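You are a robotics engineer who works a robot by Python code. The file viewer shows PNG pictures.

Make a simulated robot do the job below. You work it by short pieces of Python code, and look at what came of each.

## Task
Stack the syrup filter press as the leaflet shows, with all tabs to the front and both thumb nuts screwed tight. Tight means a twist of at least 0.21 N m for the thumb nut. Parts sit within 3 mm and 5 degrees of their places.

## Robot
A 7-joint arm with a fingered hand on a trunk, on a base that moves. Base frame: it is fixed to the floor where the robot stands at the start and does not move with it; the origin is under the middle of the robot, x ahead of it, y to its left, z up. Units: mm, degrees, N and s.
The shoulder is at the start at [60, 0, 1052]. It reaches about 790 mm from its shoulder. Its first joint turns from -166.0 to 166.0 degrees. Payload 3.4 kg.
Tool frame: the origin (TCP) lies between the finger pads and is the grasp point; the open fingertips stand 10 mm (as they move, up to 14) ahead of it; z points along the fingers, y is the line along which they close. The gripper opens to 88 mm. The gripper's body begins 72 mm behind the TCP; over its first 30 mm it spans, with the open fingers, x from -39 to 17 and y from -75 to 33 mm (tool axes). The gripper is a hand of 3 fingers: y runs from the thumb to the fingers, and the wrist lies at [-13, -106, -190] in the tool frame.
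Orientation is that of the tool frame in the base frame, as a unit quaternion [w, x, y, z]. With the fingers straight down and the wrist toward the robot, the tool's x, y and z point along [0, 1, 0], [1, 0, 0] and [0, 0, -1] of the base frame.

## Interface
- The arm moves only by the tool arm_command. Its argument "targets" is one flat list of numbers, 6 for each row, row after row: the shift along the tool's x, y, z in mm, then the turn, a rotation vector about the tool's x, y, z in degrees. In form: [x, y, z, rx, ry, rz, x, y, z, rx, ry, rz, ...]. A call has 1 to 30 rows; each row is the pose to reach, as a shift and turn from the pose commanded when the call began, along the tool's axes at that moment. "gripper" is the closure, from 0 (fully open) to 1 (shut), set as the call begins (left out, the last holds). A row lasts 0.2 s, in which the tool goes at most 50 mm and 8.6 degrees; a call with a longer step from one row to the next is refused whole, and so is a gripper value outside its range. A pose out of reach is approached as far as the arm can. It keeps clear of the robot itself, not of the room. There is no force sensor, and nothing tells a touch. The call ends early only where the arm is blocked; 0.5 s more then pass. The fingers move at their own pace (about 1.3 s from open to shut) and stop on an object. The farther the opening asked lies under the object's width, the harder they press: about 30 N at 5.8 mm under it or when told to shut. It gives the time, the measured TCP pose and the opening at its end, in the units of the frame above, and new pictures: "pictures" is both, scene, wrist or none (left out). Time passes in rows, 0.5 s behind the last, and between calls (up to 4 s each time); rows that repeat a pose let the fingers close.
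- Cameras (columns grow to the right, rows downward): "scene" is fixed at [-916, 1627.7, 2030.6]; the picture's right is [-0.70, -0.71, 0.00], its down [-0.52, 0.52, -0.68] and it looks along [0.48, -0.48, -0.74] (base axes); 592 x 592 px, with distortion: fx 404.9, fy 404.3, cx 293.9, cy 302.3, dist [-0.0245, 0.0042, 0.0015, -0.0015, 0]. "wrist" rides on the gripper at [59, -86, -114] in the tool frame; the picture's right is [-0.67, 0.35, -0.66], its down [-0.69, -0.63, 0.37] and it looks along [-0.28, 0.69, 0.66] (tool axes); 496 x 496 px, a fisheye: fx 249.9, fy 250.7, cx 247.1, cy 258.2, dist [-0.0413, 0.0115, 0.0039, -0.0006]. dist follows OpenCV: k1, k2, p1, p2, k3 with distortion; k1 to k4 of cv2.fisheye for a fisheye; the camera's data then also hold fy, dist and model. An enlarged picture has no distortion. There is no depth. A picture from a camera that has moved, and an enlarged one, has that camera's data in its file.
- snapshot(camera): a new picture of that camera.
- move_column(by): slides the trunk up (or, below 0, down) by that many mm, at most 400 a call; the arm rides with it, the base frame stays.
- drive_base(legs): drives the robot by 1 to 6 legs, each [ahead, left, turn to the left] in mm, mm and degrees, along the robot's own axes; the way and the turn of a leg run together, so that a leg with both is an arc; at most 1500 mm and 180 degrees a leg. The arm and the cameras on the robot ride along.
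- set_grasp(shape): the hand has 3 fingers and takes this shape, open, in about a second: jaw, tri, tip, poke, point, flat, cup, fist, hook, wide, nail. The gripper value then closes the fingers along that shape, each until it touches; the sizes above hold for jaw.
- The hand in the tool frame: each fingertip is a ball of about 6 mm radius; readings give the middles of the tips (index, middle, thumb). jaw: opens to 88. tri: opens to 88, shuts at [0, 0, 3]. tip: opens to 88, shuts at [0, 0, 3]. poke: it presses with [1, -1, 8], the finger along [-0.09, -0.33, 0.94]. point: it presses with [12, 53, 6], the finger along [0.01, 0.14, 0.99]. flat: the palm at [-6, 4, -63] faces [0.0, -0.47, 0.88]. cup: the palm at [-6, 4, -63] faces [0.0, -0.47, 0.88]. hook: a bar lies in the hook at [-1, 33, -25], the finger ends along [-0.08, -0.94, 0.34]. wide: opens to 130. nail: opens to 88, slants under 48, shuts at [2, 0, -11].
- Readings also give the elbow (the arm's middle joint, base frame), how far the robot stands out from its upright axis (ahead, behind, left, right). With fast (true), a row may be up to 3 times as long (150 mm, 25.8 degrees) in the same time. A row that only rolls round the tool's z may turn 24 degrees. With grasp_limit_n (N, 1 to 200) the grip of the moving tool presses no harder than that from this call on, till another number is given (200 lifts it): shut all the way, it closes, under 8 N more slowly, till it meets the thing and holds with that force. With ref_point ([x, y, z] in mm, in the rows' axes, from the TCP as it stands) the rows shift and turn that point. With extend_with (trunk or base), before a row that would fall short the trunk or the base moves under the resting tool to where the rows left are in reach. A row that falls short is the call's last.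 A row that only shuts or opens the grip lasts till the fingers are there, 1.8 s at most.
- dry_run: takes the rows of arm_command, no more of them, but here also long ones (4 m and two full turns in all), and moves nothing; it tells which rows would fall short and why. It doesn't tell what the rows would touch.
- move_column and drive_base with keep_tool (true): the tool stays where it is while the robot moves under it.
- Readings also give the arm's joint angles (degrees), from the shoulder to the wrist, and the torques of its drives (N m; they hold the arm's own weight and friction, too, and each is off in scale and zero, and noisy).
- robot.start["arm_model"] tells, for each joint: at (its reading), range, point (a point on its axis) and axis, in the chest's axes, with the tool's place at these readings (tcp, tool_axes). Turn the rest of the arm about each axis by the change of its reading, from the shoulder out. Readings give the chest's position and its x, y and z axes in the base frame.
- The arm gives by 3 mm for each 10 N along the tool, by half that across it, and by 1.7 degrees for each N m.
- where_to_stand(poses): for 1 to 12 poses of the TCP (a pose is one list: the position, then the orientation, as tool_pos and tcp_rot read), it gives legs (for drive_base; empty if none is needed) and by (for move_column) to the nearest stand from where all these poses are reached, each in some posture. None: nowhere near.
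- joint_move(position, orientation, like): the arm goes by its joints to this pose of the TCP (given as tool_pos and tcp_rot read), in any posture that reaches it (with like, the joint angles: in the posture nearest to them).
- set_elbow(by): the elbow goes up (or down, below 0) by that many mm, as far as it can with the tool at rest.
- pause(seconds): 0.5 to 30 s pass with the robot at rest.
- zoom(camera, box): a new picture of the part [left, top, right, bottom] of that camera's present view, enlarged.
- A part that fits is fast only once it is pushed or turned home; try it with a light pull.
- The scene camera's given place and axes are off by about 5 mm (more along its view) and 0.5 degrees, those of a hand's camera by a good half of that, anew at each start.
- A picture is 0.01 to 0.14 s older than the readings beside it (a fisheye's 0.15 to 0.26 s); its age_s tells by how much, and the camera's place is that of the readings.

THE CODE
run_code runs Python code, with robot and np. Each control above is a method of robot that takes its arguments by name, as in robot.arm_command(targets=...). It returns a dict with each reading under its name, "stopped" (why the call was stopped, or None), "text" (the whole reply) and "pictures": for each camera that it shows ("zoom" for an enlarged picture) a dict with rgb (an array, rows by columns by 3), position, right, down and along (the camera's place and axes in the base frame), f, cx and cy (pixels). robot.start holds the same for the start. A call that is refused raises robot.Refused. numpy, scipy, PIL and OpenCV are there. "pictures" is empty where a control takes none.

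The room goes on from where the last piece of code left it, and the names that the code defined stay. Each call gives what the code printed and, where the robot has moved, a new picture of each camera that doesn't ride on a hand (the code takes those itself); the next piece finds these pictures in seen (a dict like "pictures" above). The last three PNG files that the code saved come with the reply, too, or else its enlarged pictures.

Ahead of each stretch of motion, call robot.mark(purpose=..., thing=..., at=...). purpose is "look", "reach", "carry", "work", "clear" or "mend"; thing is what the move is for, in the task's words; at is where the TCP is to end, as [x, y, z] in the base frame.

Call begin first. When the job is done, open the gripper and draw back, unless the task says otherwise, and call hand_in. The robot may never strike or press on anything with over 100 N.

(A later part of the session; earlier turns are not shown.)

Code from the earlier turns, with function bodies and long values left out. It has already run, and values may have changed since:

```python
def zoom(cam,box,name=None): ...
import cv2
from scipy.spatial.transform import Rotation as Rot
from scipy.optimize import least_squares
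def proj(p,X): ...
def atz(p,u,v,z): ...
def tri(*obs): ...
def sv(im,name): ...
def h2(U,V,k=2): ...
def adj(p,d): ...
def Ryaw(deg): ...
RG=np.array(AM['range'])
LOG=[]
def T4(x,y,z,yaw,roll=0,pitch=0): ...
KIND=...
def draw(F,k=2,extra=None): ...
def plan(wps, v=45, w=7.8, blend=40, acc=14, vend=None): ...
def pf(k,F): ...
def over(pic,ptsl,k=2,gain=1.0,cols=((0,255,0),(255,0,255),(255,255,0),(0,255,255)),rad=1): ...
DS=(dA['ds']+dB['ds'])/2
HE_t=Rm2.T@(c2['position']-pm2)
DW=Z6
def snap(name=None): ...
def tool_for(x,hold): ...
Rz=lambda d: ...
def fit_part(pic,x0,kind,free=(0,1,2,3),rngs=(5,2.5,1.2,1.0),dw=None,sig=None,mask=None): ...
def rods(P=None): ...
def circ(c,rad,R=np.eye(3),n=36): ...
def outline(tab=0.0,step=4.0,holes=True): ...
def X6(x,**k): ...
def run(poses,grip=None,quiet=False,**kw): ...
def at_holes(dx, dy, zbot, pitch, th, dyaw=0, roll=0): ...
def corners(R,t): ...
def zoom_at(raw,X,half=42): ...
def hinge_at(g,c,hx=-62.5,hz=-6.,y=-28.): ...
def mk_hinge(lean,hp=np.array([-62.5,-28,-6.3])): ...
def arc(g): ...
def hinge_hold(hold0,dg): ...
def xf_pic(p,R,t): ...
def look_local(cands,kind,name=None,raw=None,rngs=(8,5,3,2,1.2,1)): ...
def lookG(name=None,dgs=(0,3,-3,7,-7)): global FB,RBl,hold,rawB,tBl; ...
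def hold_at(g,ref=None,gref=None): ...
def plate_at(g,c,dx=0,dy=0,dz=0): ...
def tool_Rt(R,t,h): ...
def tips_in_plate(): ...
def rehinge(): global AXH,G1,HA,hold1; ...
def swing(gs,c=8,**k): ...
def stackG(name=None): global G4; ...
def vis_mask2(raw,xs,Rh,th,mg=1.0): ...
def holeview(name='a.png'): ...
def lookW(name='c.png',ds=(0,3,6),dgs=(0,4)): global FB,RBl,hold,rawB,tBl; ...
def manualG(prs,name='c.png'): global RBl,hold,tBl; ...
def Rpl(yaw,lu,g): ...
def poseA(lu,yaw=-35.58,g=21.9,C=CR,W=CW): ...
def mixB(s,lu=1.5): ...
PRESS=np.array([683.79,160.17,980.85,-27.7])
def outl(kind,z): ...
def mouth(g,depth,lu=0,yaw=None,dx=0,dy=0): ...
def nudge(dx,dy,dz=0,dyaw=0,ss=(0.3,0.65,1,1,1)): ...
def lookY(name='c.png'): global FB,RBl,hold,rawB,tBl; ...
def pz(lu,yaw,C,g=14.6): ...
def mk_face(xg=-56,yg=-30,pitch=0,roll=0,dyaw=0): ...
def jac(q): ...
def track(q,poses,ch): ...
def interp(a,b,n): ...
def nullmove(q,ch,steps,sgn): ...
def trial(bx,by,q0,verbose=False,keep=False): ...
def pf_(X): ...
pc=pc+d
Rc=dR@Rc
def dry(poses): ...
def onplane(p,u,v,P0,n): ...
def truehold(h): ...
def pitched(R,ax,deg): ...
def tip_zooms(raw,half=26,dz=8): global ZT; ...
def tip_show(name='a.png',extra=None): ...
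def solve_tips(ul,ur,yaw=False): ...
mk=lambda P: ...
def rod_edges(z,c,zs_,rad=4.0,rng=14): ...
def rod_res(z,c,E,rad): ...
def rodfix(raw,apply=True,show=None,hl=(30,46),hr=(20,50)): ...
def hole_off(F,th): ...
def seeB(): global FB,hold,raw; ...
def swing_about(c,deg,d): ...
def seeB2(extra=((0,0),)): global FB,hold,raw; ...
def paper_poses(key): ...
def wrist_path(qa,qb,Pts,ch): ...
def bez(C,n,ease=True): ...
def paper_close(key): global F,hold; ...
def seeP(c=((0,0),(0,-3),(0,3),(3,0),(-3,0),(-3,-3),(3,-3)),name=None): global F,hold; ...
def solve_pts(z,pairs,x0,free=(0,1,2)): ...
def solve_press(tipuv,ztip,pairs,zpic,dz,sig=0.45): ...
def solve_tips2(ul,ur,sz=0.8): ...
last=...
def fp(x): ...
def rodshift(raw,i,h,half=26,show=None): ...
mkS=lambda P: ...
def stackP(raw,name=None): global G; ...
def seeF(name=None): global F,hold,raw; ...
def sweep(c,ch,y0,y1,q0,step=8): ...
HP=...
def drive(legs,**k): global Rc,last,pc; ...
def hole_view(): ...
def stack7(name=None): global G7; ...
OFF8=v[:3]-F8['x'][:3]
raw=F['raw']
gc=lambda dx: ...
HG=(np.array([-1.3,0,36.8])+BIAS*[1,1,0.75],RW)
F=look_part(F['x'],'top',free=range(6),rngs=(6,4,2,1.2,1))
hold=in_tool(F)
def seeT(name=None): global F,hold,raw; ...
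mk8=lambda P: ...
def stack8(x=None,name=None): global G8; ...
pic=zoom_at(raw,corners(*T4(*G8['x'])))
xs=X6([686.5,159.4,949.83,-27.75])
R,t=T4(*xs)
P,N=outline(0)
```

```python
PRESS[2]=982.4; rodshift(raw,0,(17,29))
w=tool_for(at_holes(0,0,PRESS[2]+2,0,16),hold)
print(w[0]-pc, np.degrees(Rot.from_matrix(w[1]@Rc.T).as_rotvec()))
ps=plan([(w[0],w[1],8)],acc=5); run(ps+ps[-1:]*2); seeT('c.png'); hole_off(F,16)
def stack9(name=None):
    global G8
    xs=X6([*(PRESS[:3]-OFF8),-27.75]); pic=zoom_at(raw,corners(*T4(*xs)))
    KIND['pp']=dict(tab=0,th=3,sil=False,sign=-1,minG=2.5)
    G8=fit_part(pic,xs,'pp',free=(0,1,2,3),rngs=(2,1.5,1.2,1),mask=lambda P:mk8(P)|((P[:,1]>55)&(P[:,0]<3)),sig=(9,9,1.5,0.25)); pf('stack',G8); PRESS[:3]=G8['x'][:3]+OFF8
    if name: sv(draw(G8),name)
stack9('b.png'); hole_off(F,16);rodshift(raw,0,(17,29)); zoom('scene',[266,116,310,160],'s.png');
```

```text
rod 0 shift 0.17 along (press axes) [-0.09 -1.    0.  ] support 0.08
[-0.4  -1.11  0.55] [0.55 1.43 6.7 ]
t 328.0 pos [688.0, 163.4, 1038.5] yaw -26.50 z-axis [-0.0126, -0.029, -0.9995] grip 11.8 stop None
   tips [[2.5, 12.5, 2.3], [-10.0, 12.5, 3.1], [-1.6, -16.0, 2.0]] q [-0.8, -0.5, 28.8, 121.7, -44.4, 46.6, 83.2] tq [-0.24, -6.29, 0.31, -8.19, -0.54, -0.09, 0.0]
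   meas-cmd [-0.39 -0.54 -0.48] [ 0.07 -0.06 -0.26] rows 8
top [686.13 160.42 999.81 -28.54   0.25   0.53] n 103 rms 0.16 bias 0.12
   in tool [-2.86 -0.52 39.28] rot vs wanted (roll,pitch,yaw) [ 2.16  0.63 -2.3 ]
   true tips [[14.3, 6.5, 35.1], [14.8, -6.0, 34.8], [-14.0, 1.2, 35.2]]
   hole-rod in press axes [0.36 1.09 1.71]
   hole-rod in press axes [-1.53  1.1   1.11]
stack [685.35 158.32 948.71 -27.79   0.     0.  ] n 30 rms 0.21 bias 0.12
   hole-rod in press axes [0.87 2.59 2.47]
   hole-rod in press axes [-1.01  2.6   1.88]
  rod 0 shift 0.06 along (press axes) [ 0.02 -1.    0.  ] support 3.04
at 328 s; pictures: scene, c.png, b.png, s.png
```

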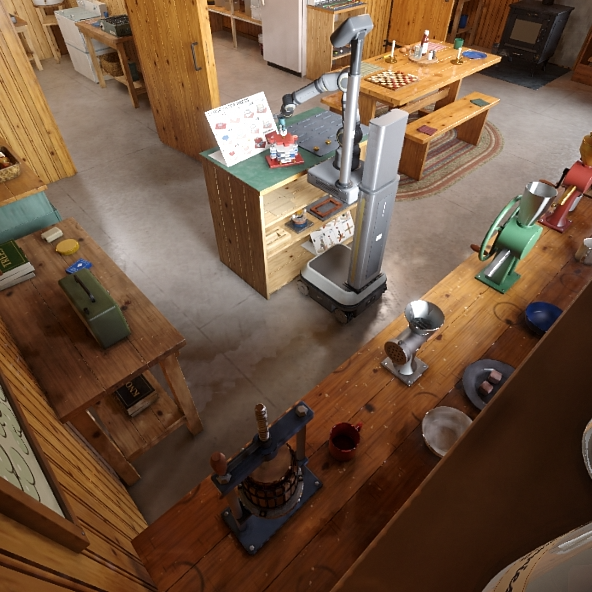

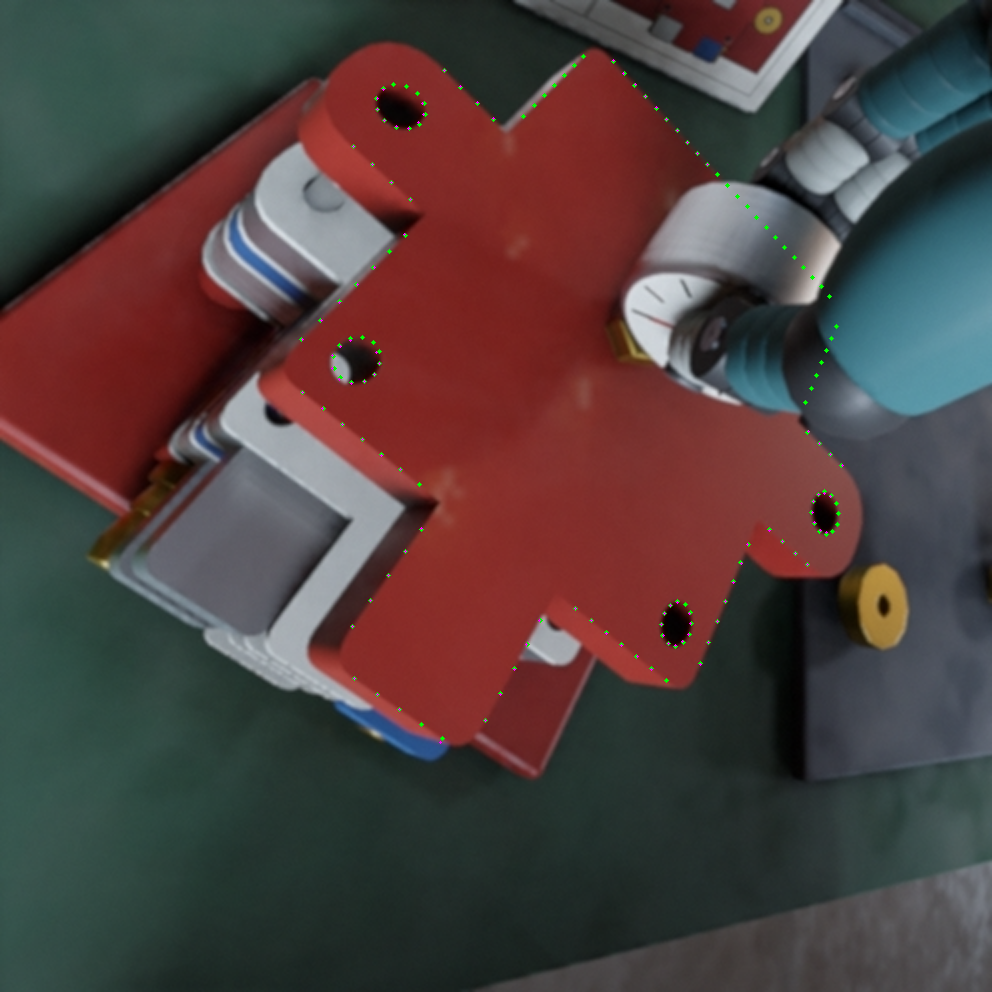

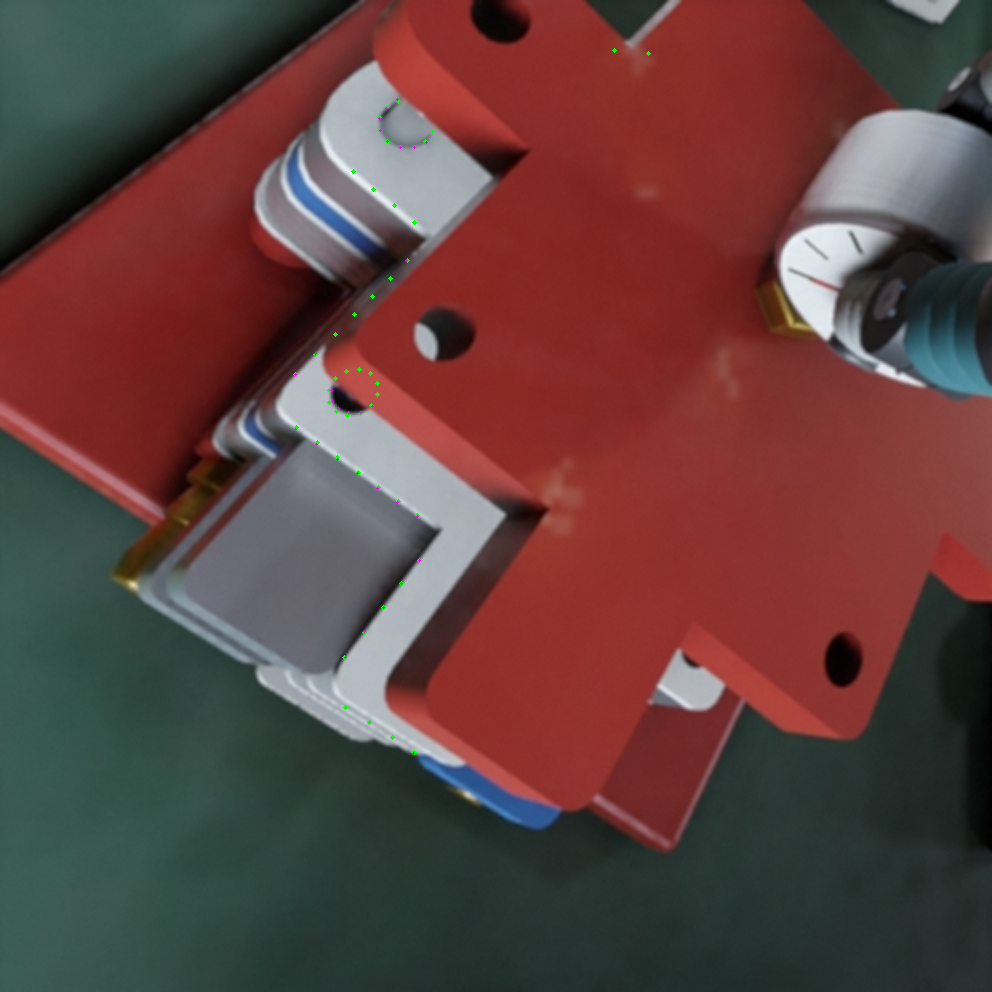

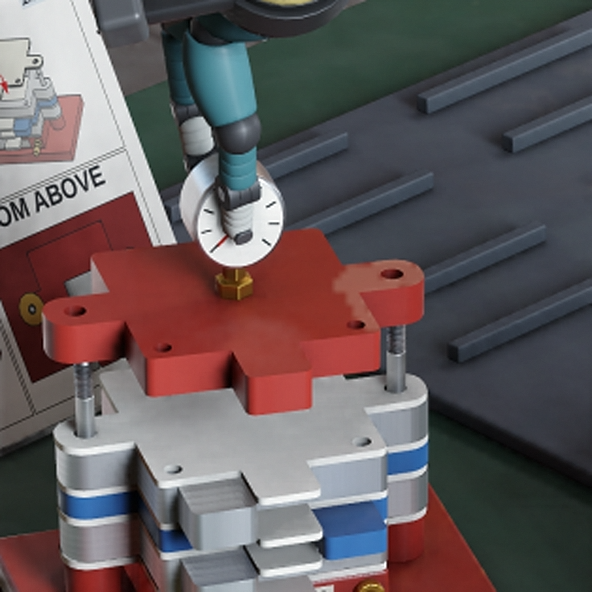

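```python
def offs():
    R,t=T4(*F['x']); return np.array([Rz(PRESS[3]).T@(t+R@np.array([0,68*s,-16])-c) for c,s in zip(rods(),(1,-1))])
w=swing_about(PRESS[:3],0.75,[0.0,-2.0,-0.5])
ps=plan([(w[0],w[1],3)],acc=3); run(ps+ps[-1:]*2); seeT('c.png'); stack9('b.png'); hole_off(F,16); rodshift(raw,0,(19,30)); zoom('scene',[266,116,310,160],'s.png');
```

```text
t 328.9 pos [687.1, 161.7, 1039.0] yaw -25.57 z-axis [-0.0103, -0.0325, -0.9994] grip 11.6 stop None
   tips [[2.5, 12.5, 2.3], [-9.3, 13.0, 4.1], [-2.2, -15.8, 2.0]] q [-0.6, -1.2, 28.6, 122.6, -44.3, 45.5, 82.2] tq [-0.32, -6.36, 0.22, -7.9, -0.54, -0.19, 0.01]
   meas-cmd [-0.28 -0.51  0.52] [-0.12 -0.16 -0.09] rows 4
top [685.21 158.8  999.33 -26.47   0.72   0.59] n 105 rms 0.17 bias 0.12
   in tool [-2.72 -0.54 39.26] rot vs wanted (roll,pitch,yaw) [ 2.62  0.67 -0.98]
   true tips [[14.4, 6.3, 35.0], [15.2, -5.6, 33.8], [-13.8, 1.1, 35.2]]
stack [685.86 158.56 948.18 -27.79   0.     0.  ] n 33 rms 0.20 bias 0.12
   hole-rod in press axes [-2.    0.39  3.08]
   hole-rod in press axes [1.01 0.44 1.36]
  rod 0 shift 0.15 along (press axes) [ 0.06 -1.    0.  ] support 0.01
at 329 s; pictures: scene, c.png, b.png, s.png
```

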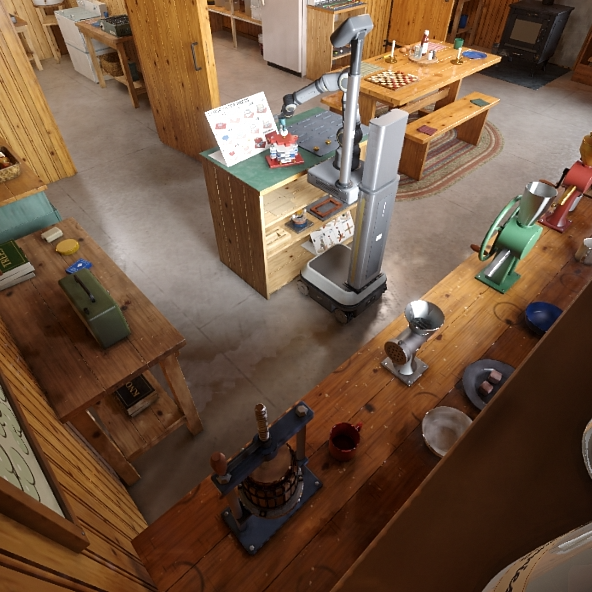

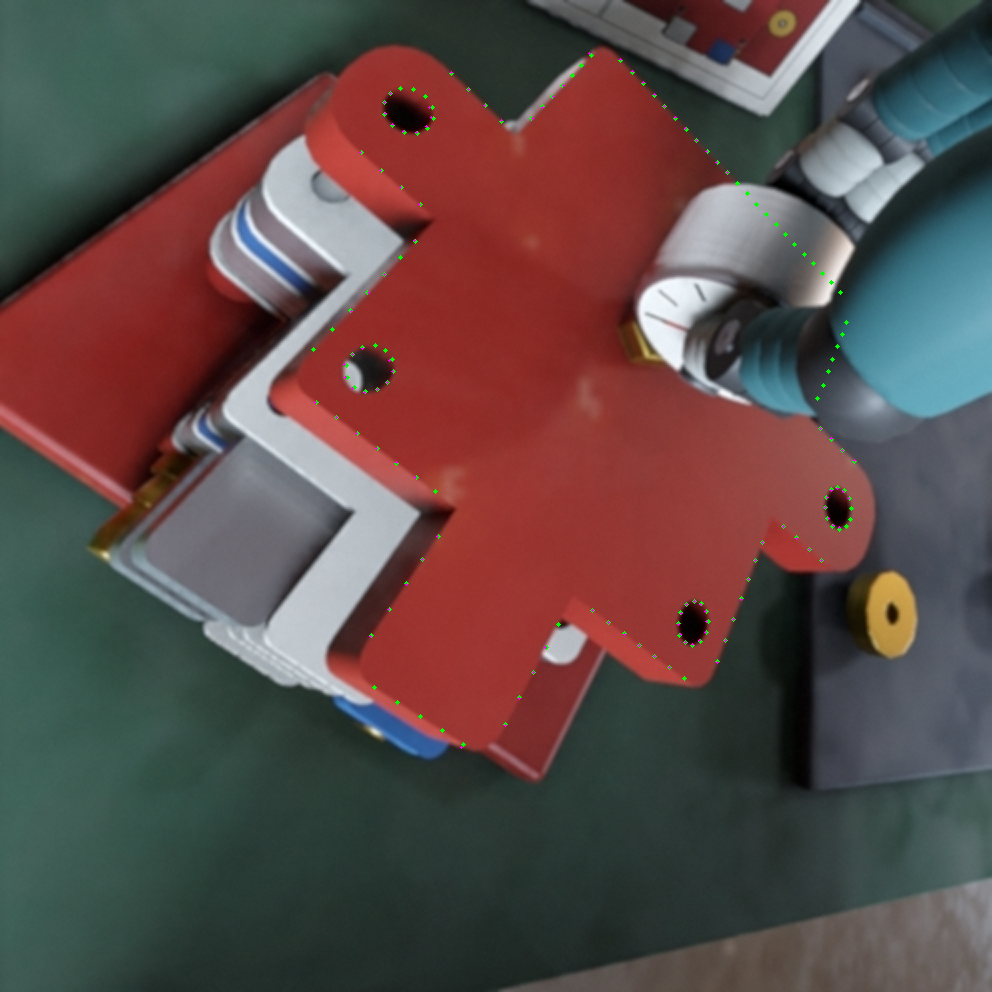

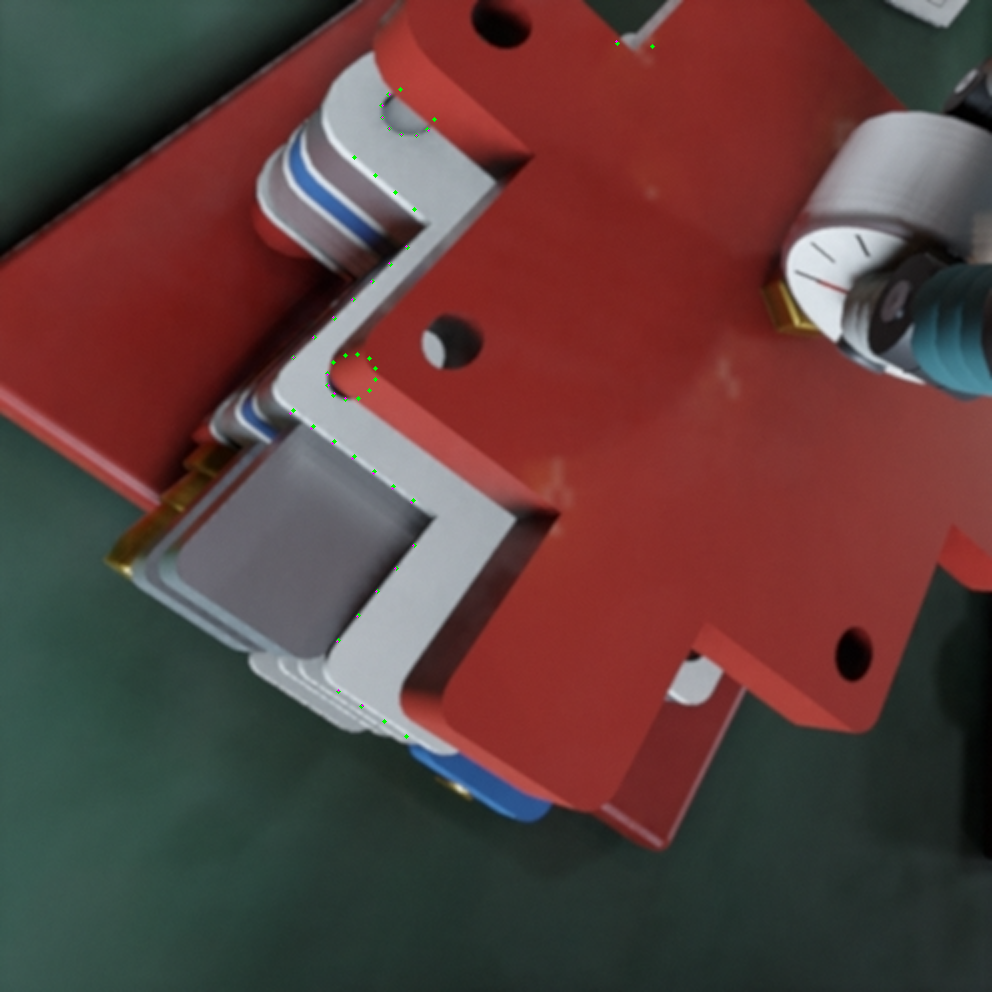

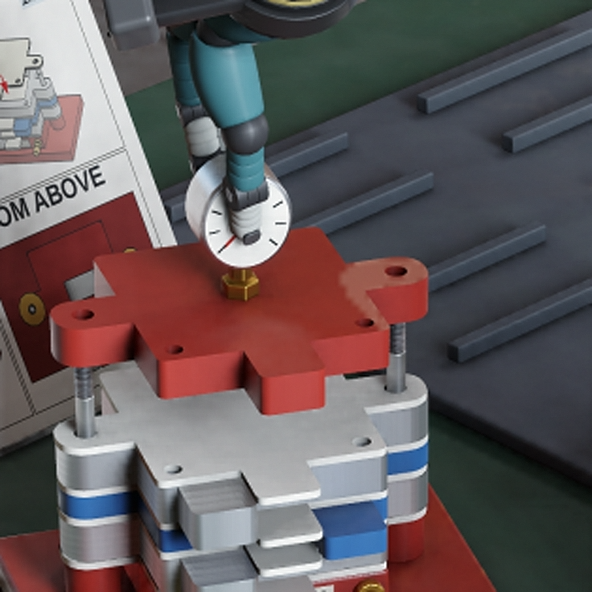

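```python
w1=swing_about(PRESS[:3],-1.0,[0.4,0.0,-1.0]); w2=(w1[0]+[0,0,-3.0],w1[1]); w3=(w1[0]+[0,0,-7.0],w1[1])
run([w1,w1,w2,w3,w3,w3]); seeT('c.png'); stack9(); hole_off(F,16); zoom('scene',[266,116,310,160],'s.png');
```

```text
t 330.2 pos [687.7, 162.1, 1030.4] yaw -26.49 z-axis [-0.0105, -0.0324, -0.9994] grip 11.6 stop None
   tips [[2.5, 12.5, 2.3], [-9.3, 13.0, 4.1], [-2.2, -15.8, 2.0]] q [-0.9, 0.2, 28.8, 123.0, -46.5, 45.5, 85.6] tq [-0.37, -6.19, 0.38, -7.75, -0.52, -0.14, 0.02]
   meas-cmd [-0.1   0.11 -0.08] [-0.13 -0.18 -0.01] rows 6
top [685.54 158.47 991.4  -27.49   0.76   0.54] n 109 rms 0.17 bias 0.12
   in tool [-2.86 -0.5  39.2 ] rot vs wanted (roll,pitch,yaw) [ 2.66  0.62 -1.  ]
   true tips [[14.4, 6.4, 35.0], [15.1, -5.4, 33.7], [-13.8, 1.3, 35.2]]
stack [685.72 158.77 949.76 -27.86   0.     0.  ] n 31 rms 0.20 bias 0.12
   hole-rod in press axes [-0.11  0.16 -6.39]
   hole-rod in press axes [ 0.49  0.17 -8.19]
at 330 s; pictures: scene, c.png, s.png
```

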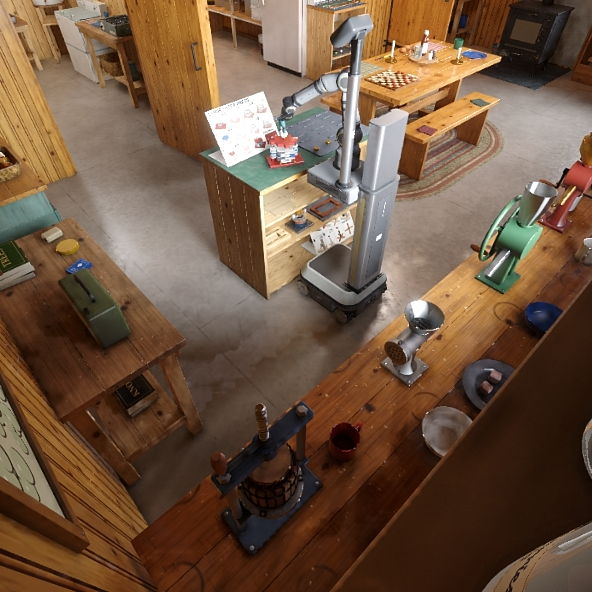

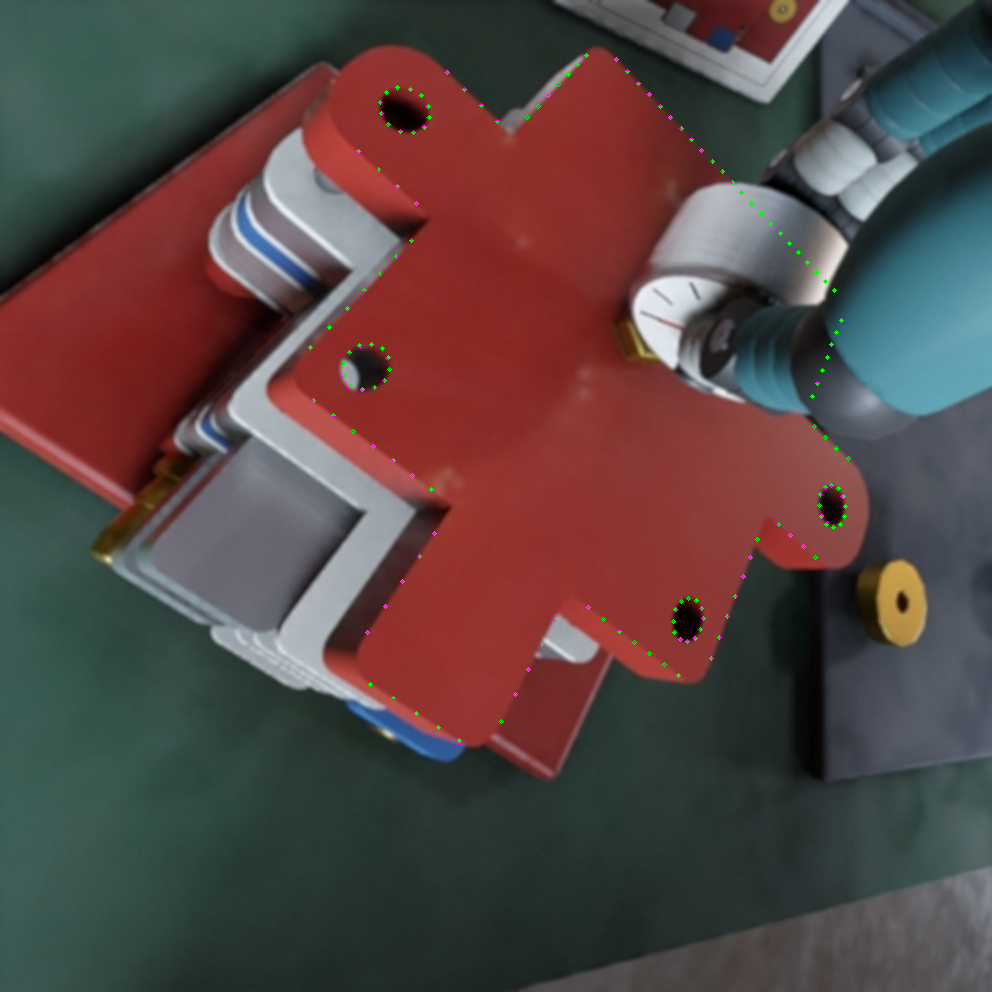

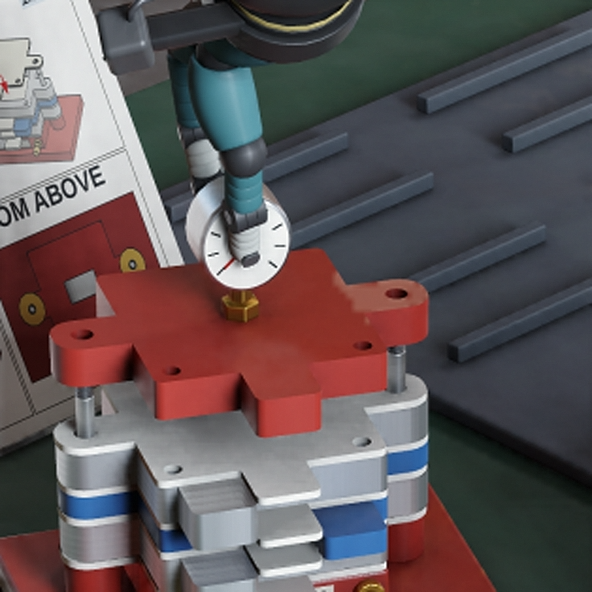

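```python
PRESS[:3]=[685.3,158.6,982.0]
w=tool_for(at_holes(0,0,PRESS[2]-33.2,0,16),hold); print(w[0]-pc, np.degrees(Rot.from_matrix(w[1]@Rc.T).as_rotvec()))
robot.mark(purpose='carry',thing='red top plate',at=[float(v) for v in w[0]])
ps=plan([(w[0],w[1],8)],acc=4); run(ps+ps[-1:]*1); seeT('c.png'); hole_off(F,16); zoom('scene',[266,122,310,166],'s.png');
```

```text
[ -0.31   0.75 -26.65] [-0.93 -0.13 -0.26]
t 331.6 pos [688.3, 163.5, 1004.2] yaw -26.64 z-axis [-0.0094, -0.0457, -0.9989] grip 11.8 stop None
   tips [[2.5, 12.5, 2.3], [-9.2, 12.8, 2.7], [-2.2, -15.8, 2.0]] q [-1.9, 4.1, 29.0, 124.6, -53.3, 44.4, 93.1] tq [-0.75, -6.39, 0.49, -7.29, -0.57, 0.09, 0.04]
   meas-cmd [0.81 0.76 0.38] [ 0.03 -0.12  0.1 ] rows 6
top [685.28 158.52 964.82 -27.85  -0.46  -0.15] n 103 rms 0.14 bias 0.12
   in tool [-2.94 -0.49 39.19] rot vs wanted (roll,pitch,yaw) [ 2.2   0.48 -1.1 ]
   true tips [[14.5, 6.3, 34.9], [15.0, -5.4, 35.0], [-13.7, 1.0, 35.2]]
   hole-rod in press axes [  0.18  -0.21 -33.74]
   hole-rod in press axes [ -0.07  -0.21 -32.63]
at 332 s; pictures: scene, c.png, s.png
```

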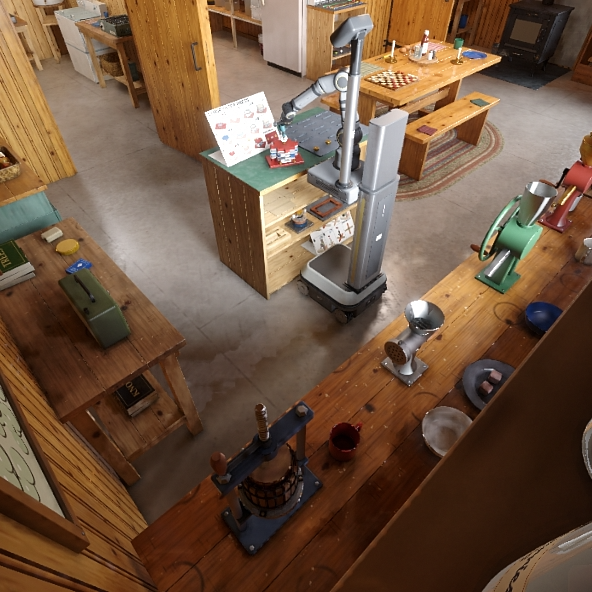

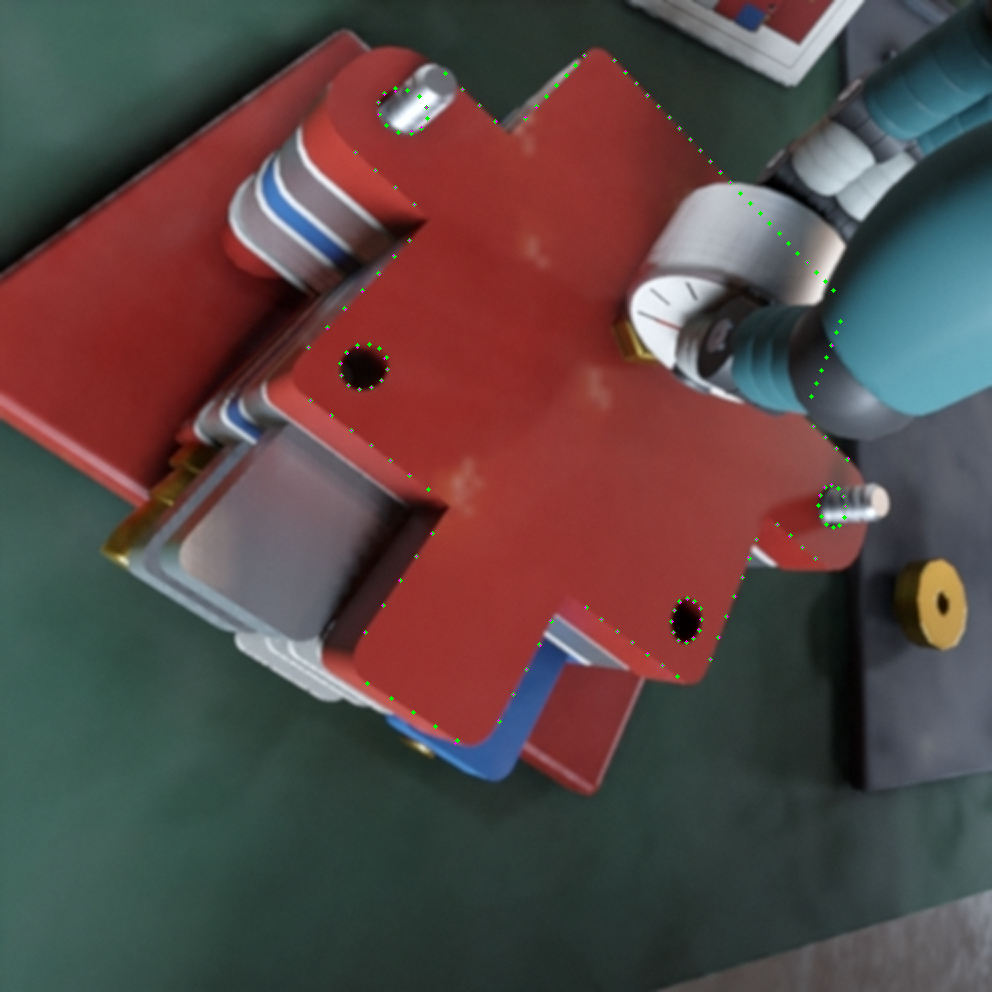

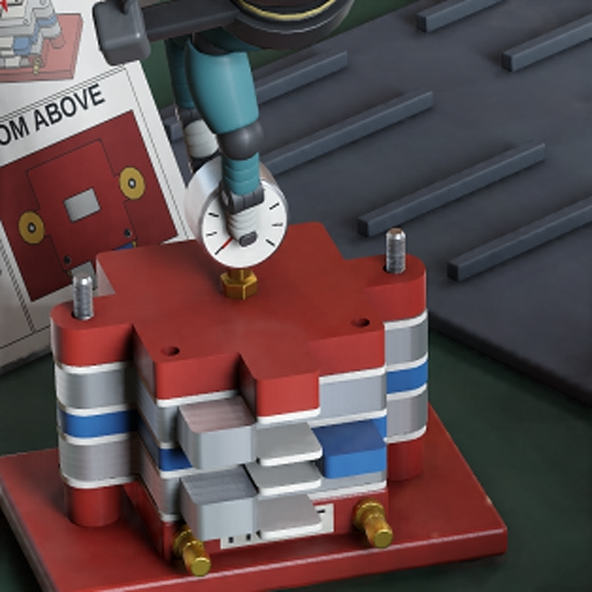

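```python
raw0=snap('a.png')
z1=zoom_at(raw0,np.array([[631,-51,882.]]),half=22); sv(over(z1,[proj(z1,circ(np.array([631,-51,887.5]),15.5))],rad=1),'b.png')
ps_=seen['scene']; print(proj(adj(ps_,DS),np.array([[631,-51,880.],[639,-163.5,880]])))
zs=zoom('scene',[308,135,336,163],'s.png')
```

```text
[[316.04 148.93]
 [327.9  142.29]]
at 332 s; pictures: a.png, b.png, s.png
```

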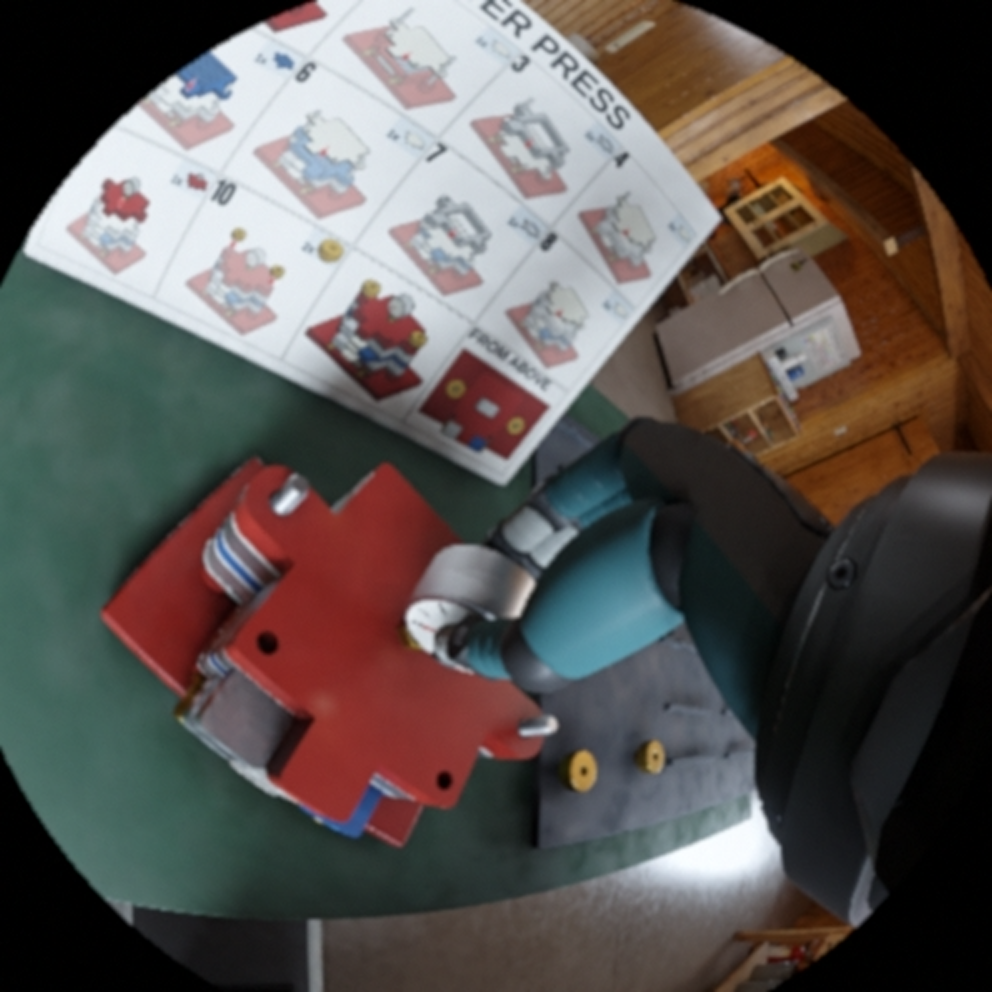

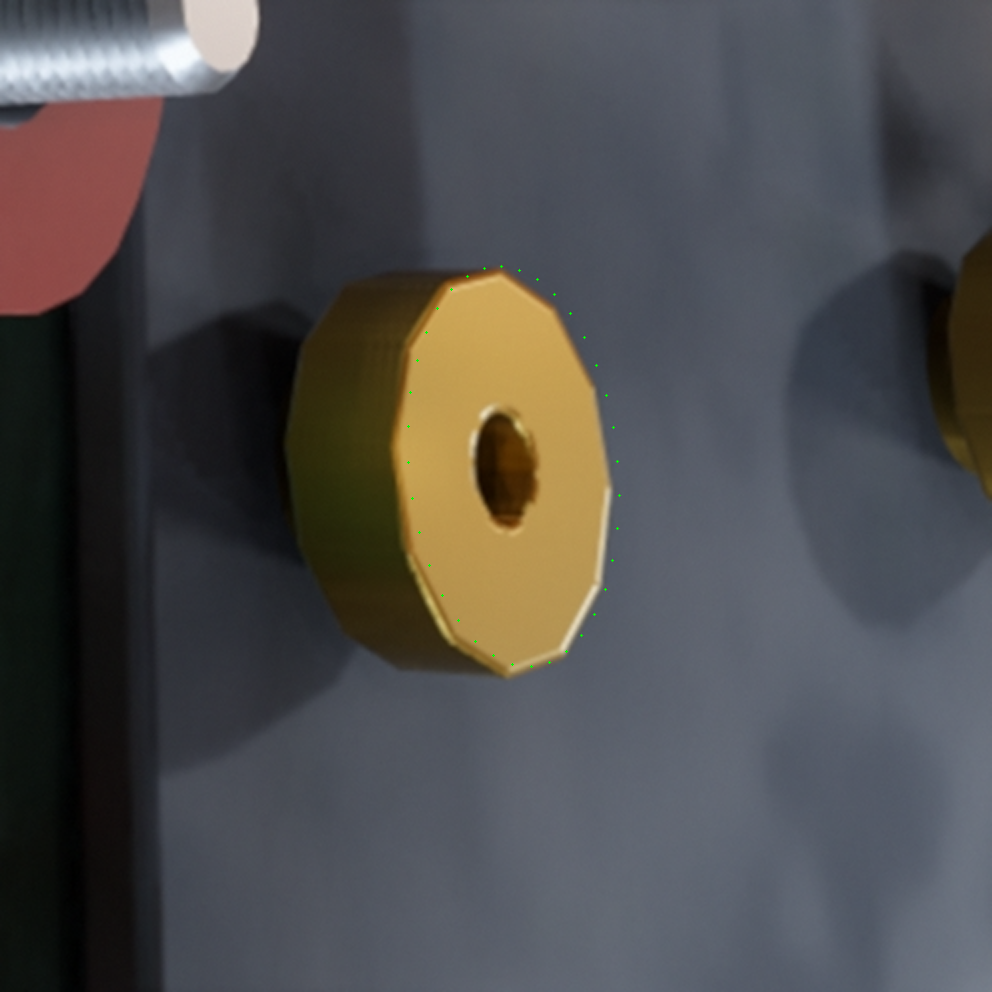

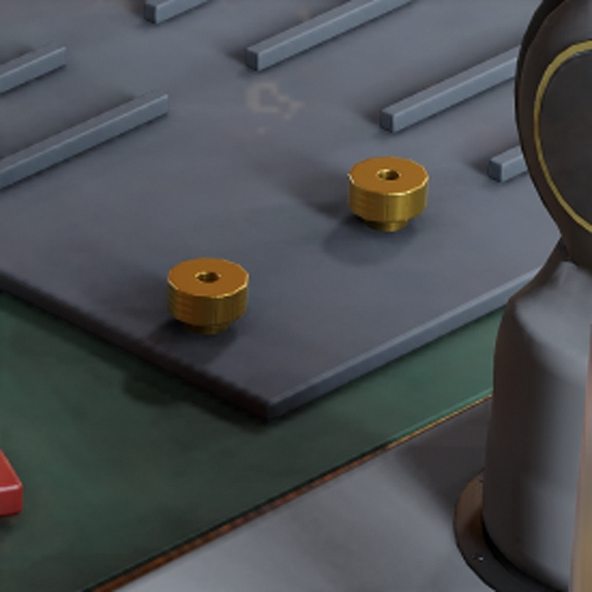

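```python
zs=zoom('scene',[204,90,284,170]); sv(cv2.resize(np.asarray(zs['rgb']),None,fx=2,fy=2,interpolation=cv2.INTER_CUBIC),'s.png')
```

```text
at 332 s; pictures: s.png
```

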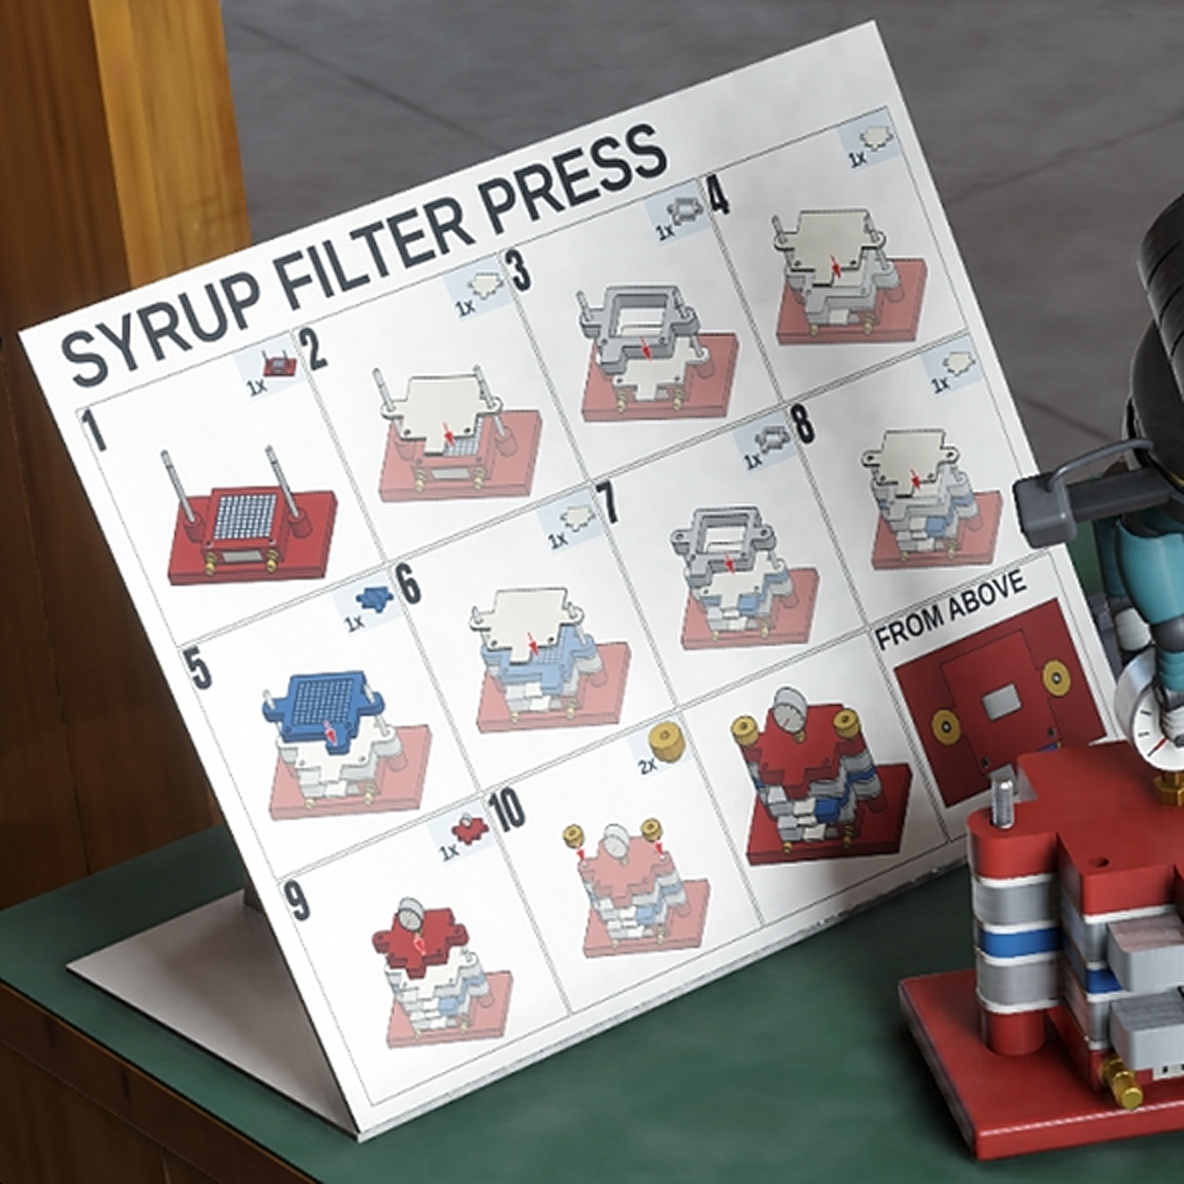

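```python
print(RG); print(robot.start['arm_model']); print(np.shape(HP), np.round(HP,0).tolist() if len(HP)<60 else (HP.min(0),HP.max(0)))
print(HE_t,DW,DS)
```

```text
[[-164.  164.]
 [ -84.  118.]
 [-147.  147.]
 [   2.  147.]
 [-164.  164.]
 [-115.  115.]
 [-172.  172.]]
{'at': [25.08, -17.92, -8.22, 104.69, 19.14, 62.53, -37.79], 'range': [[-164.0, 164.0], [-84.0, 118.0], [-147.0, 147.0], [2.0, 147.0], [-164.0, 164.0], [-115.0, 115.0], [-172.0, 172.0]], 'point': [[60.6, -0.3, -153.2], [60.7, -0.4, 0.3], [39.0, 9.8, 74.7], [15.5, 15.4, 258.5], [96.4, -39.0, 297.9], [273.2, -154.1, 309.0], [315.3, -154.1, 253.1]], 'axis': [[-0.0007, 0.0004, -1.0], [0.4239, 0.9057, 0.0001], [-0.278, 0.1301, 0.9517], [0.5428, 0.8387, 0.0439], [0.8371, -0.5445, 0.0526], [0.4905, 0.7897, 0.3686], [0.6011, -0.0003, -0.7992]], 'slides': [False, False, False, False, False, False, False], 'tcp': [378.9, -141.4, 119.1], 'tool_axes': [[0.001, 1.0, 0.0004], [1.0, -0.001, -0.0009], [-0.0009, 0.0004, -1.0]]}
(16, 3) [[-15, -32, 9], [-15, -32, -10], [-15, 0, 9], [-15, 0, -10], [-15, 32, 9], [-15, 32, -10], [11, -32, 9], [11, -32, -10], [11, 0, 9], [11, 0, -10], [11, 32, 9], [11, 32, -10], [-20, -40, -30], [-20, 52, -30], [15, -40, -30], [15, 52, -30]]
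[  58.43  -88.1  -116.16] [0. 0. 0. 0. 0. 0.] [ 1.01 -2.33 -2.82 -0.37 -0.51 -0.21]
at 332 s; pictures: none, as the robot has not moved
```

```python
ch0=np.array(last['chest position']); q0=np.array(last['joint angles']); RD=rods(); print(RD)
for dz in (0,-60,-120):
  for i,(ya,yb) in enumerate(((160,-80),(30,-200))):
    ch=ch0+[0,0,dz]; c=RD[i]+[0,0,2]
    # get to yaw -26 at rod, then sweep both ways
    pre=interp((pc,Rc),(c,Ryaw(-26)),6); q=q0
    for s in np.linspace(0,1,7)[1:]: q=track(q,[(pc,Rc)],ch0+[0,0,dz*s])[-1][0]
    q=track(q,pre,ch)[-1][0]
    ys,T=sweep(c,ch,-26,ya,q,step=4); qs=T[-1][0]
    ys,T=sweep(c,ch,ya,yb,qs,step=4); Q=np.array([t[0] for t in T]); E=np.array([t[1] for t in T]); rate=np.r_[0,np.abs(np.diff(Q,axis=0)).max(1)/4]
    print('dz',dz,'rod',i)
    for k in range(0,len(ys),6): print('  ',ys[k],Q[k].round(0),'e %.1f rate %.1f'%(E[k],rate[max(0,k-5):k+1].max()))
```

```text
[[716.96 218.78 982.  ]
 [653.64  98.42 982.  ]]
dz 0 rod 0
   160.0 [  17.   76.   82.   60.  -40.  107. -113.] e 0.0 rate 0.0
   136.0 [ 28.  74.  83.  72. -36.  90. -93.] e 0.0 rate 0.9
   112.0 [ 38.  70.  83.  87. -34.  72. -73.] e 0.0 rate 0.8
   88.0 [ 47.  62.  82. 100. -34.  52. -52.] e 0.0 rate 0.9
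   64.0 [ 52.  48.  79. 112. -34.  33. -28.] e 0.0 rate 1.1
   40.0 [ 46.  26.  69. 120. -30.  17.  -0.] e 0.0 rate 1.2
   16.0 [ 12.  11.  36. 123. -42.  15.  44.] e 0.0 rate 2.5
   -8.0 [ -5.  12.  27. 120. -59.  32.  85.] e 0.0 rate 2.4
   -32.0 [-12.  18.  25. 112. -58.  52. 105.] e 0.0 rate 1.0
   -56.0 [-17.  27.  24. 100. -51.  70. 120.] e 0.0 rate 0.8
   -80.0 [-21.  35.  21.  87. -43.  85. 134.] e 0.0 rate 0.7
dz 0 rod 1
   30.0 [-70. -20. -69. 140.   4.  15. -37.] e 0.0 rate 0.0
   6.0 [-18. -11. -12. 144. -13.   9.  12.] e 0.0 rate 3.2
   -18.0 [ 16. -10.  31. 142. -46.  21.  75.] e 0.0 rate 3.3
   -42.0 [ 18.  -3.  41. 136. -52.  42. 104.] e 0.0 rate 1.5
   -66.0 [ 15.   8.  43. 126. -50.  62. 124.] e 0.0 rate 0.9
   -90.0 [ 11.  18.  40. 115. -44.  78. 140.] e 0.0 rate 0.7
   -114.0 [  9.  26.  37. 105. -36.  88. 156.] e 0.0 rate 0.6
   -138.0 [  8.  31.  32.  96. -26.  94. 170.] e 0.0 rate 0.6
   -162.0 [-19.  31.  -9.  91.  -0.  95. 172.] e 0.0 rate 1.9
   -186.0 [-42.  41. -49.  90.  28. 101. 172.] e 0.0 rate 1.8
dz -60 rod 0
   160.0 [   4.   53.   44.   54.   -5.  108. -127.] e 0.0 rate 0.0
   136.0 [  13.   45.   43.   67.    5.   91. -112.] e 0.0 rate 0.7
   112.0 [ 20.  35.  42.  82.  14.  74. -99.] e 0.0 rate 0.7
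   88.0 [ 25.  24.  42.  96.  24.  58. -87.] e 0.0 rate 0.7
   64.0 [ 25.  14.  40. 108.  30.  42. -71.] e 0.0 rate 0.8
   40.0 [ 19.   5.  36. 116.  24.  28. -42.] e 0.0 rate 1.7
   16.0 [  9.   2.  32. 118. -14.  23.  18.] e 0.0 rate 2.9
   -8.0 [  0.   5.  31. 116. -43.  38.  68.] e 0.0 rate 2.7
   -32.0 [ -7.  12.  31. 108. -50.  58.  95.] e 0.0 rate 1.4
   -56.0 [-13.  22.  29.  96. -49.  77. 114.] e 0.0 rate 0.9
   -80.0 [-18.  31.  26.  82. -44.  93. 129.] e 0.0 rate 0.7
dz -60 rod 1
   30.0 [-45. -21. -43. 135.   8.  28. -36.] e 0.0 rate 0.0
   6.0 [-18. -19. -11. 139. -10.  23.   9.] e 0.0 rate 2.1
   -18.0 [  1. -18.  16. 137. -29.  31.  54.] e 0.0 rate 2.1
   -42.0 [  8. -11.  30. 131. -38.  48.  87.] e 0.0 rate 1.6
   -66.0 [  9.  -1.  35. 121. -40.  67. 111.] e 0.0 rate 1.1
   -90.0 [  7.  10.  35. 111. -38.  83. 131.] e 0.0 rate 0.9
   -114.0 [  5.  19.  32. 101. -32.  95. 148.] e 0.0 rate 0.8
   -138.0 [  5.  25.  29.  92. -22. 102. 165.] e 0.0 rate 0.7
   -162.0 [-19.  26.  -9.  87.  -1. 104. 172.] e 0.0 rate 2.5
   -186.0 [-46.  38. -56.  86.  27. 110. 172.] e 0.0 rate 2.3
dz -120 rod 0
   160.0 [   3.   46.   44.   43.   -1.  115. -127.] e 35.8 rate 0.0
   136.0 [  11.   43.   44.   58.    6.  101. -108.] e 0.0 rate 1.3
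   112.0 [ 19.  32.  43.  74.  16.  83. -95.] e 0.0 rate 0.7
   88.0 [ 25.  20.  42.  89.  24.  67. -82.] e 0.0 rate 0.7
   64.0 [ 26.   9.  40. 101.  29.  52. -66.] e 0.0 rate 0.8
   40.0 [ 23.   0.  39. 109.  23.  39. -38.] e 0.0 rate 1.5
   16.0 [ 23.  -3.  44. 112.  -3.  34.   8.] e 0.0 rate 2.2
   -8.0 [ 23.   0.  53. 109. -32.  45.  56.] e 0.0 rate 2.2
   -32.0 [ 14.  11.  54. 101. -49.  67.  89.] e 0.0 rate 1.6
   -56.0 [  2.  23.  49.  89. -53.  88. 110.] e 0.0 rate 1.0
   -80.0 [ -7.  33.  44.  75. -51. 105. 128.] e 0.0 rate 0.8
dz -120 rod 1
   30.0 [-34. -23. -31. 128.   8.  39. -33.] e 0.0 rate 0.0
   6.0 [-16. -24.  -8. 131.  -7.  36.   6.] e 0.0 rate 1.7
   -18.0 [ -2. -22.  12. 129. -22.  42.  44.] e 0.0 rate 1.7
   -42.0 [  6. -16.  26. 123. -31.  56.  76.] e 0.0 rate 1.4
   -66.0 [  9.  -6.  34. 114. -35.  74. 101.] e 0.0 rate 1.1
   -90.0 [  8.   5.  36. 104. -35.  91. 123.] e 0.0 rate 1.0
   -114.0 [  7.  15.  34.  94. -31. 104. 143.] e 0.0 rate 0.9
   -138.0 [  6.  21.  30.  85. -22. 112. 162.] e 0.0 rate 0.8
   -162.0 [-17.  23.  -7.  80.  -2. 114. 172.] e 0.0 rate 3.0
   -186.0 [-48.  33. -60.  80.  25. 115. 172.] e 7.6 rate 2.8
at 332 s; pictures: none, as the robot has not moved
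```

```python
zs=adj(zoom('scene',[308,135,336,163]),DS)
print('n1',tri((z1,*h2(504,470)),(zs,208,277)))
V=[(500,270),(553,305),(596,388),(611,488),(601,585),(565,657),(508,677),(452,645),(407,552),(394,443),(406,345),(447,280)]
B={9:(286,445),10:(302,345),11:(343,283),8:(300,552),7:(347,635),6:(400,668)}
def nutv(c,r,a0,dz=0,R=np.eye(3)):
    a=np.radians(a0-30*np.arange(12)); return c+(R@np.c_[r*np.cos(a),r*np.sin(a),dz+0*a].T).T
for zt in (887.5,889,890.5):
    def f(v):
        c=np.r_[v[:2],zt]; return np.r_[(proj(z1,nutv(c,v[2],v[3]))-np.array([h2(*p) for p in V])).ravel(),(proj(z1,nutv(c,v[2],v[3],-v[4])[list(B)])-np.array([h2(*p) for p in B.values()])).ravel()]
    s=min([least_squares(f,[631,-51,15.5,a,12]) for a in (0,90,-90,180)],key=lambda s:s.cost); print(zt,s.x.round(2),np.abs(s.fun).max().round(2))
c1=atz(zs,208,277,889); c2=atz(zs,388,175,889); print(c1,c2)
Z2=adj(zoom('scene',[311,144,322,155]),DS); Z3=adj(zoom('scene',[321,138,332,149]),DS)
sv(np.hstack([over(Z,[proj(Z,circ(c,15.6)),proj(Z,circ(c-[0,0,14],15.6)),proj(Z,circ(c-[0,0,22],9))],k=1,gain=1.3) for Z,c in ((Z2,c1),(Z3,c2))]),'s.png')
z2=zoom_at(raw0,np.array([[639,-163.5,880.]]),half=16); sv(over(z2,[proj(z2,circ(c2,15.6))],gain=1.4),'b.png')
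```

```text
n1 (array([630.28, -50.8 , 887.15]), [0.68, 0.68])
887.5 [630.53 -49.31  15.93 354.19  11.74] 1.87
889 [630.57 -47.29  15.83  -5.81  11.67] 1.87
890.5 [630.61 -45.26  15.72 354.19  11.59] 1.87
[628.49 -49.3  889.  ] [ 636.58 -161.7   889.  ]
at 332 s; pictures: s.png, b.png
```

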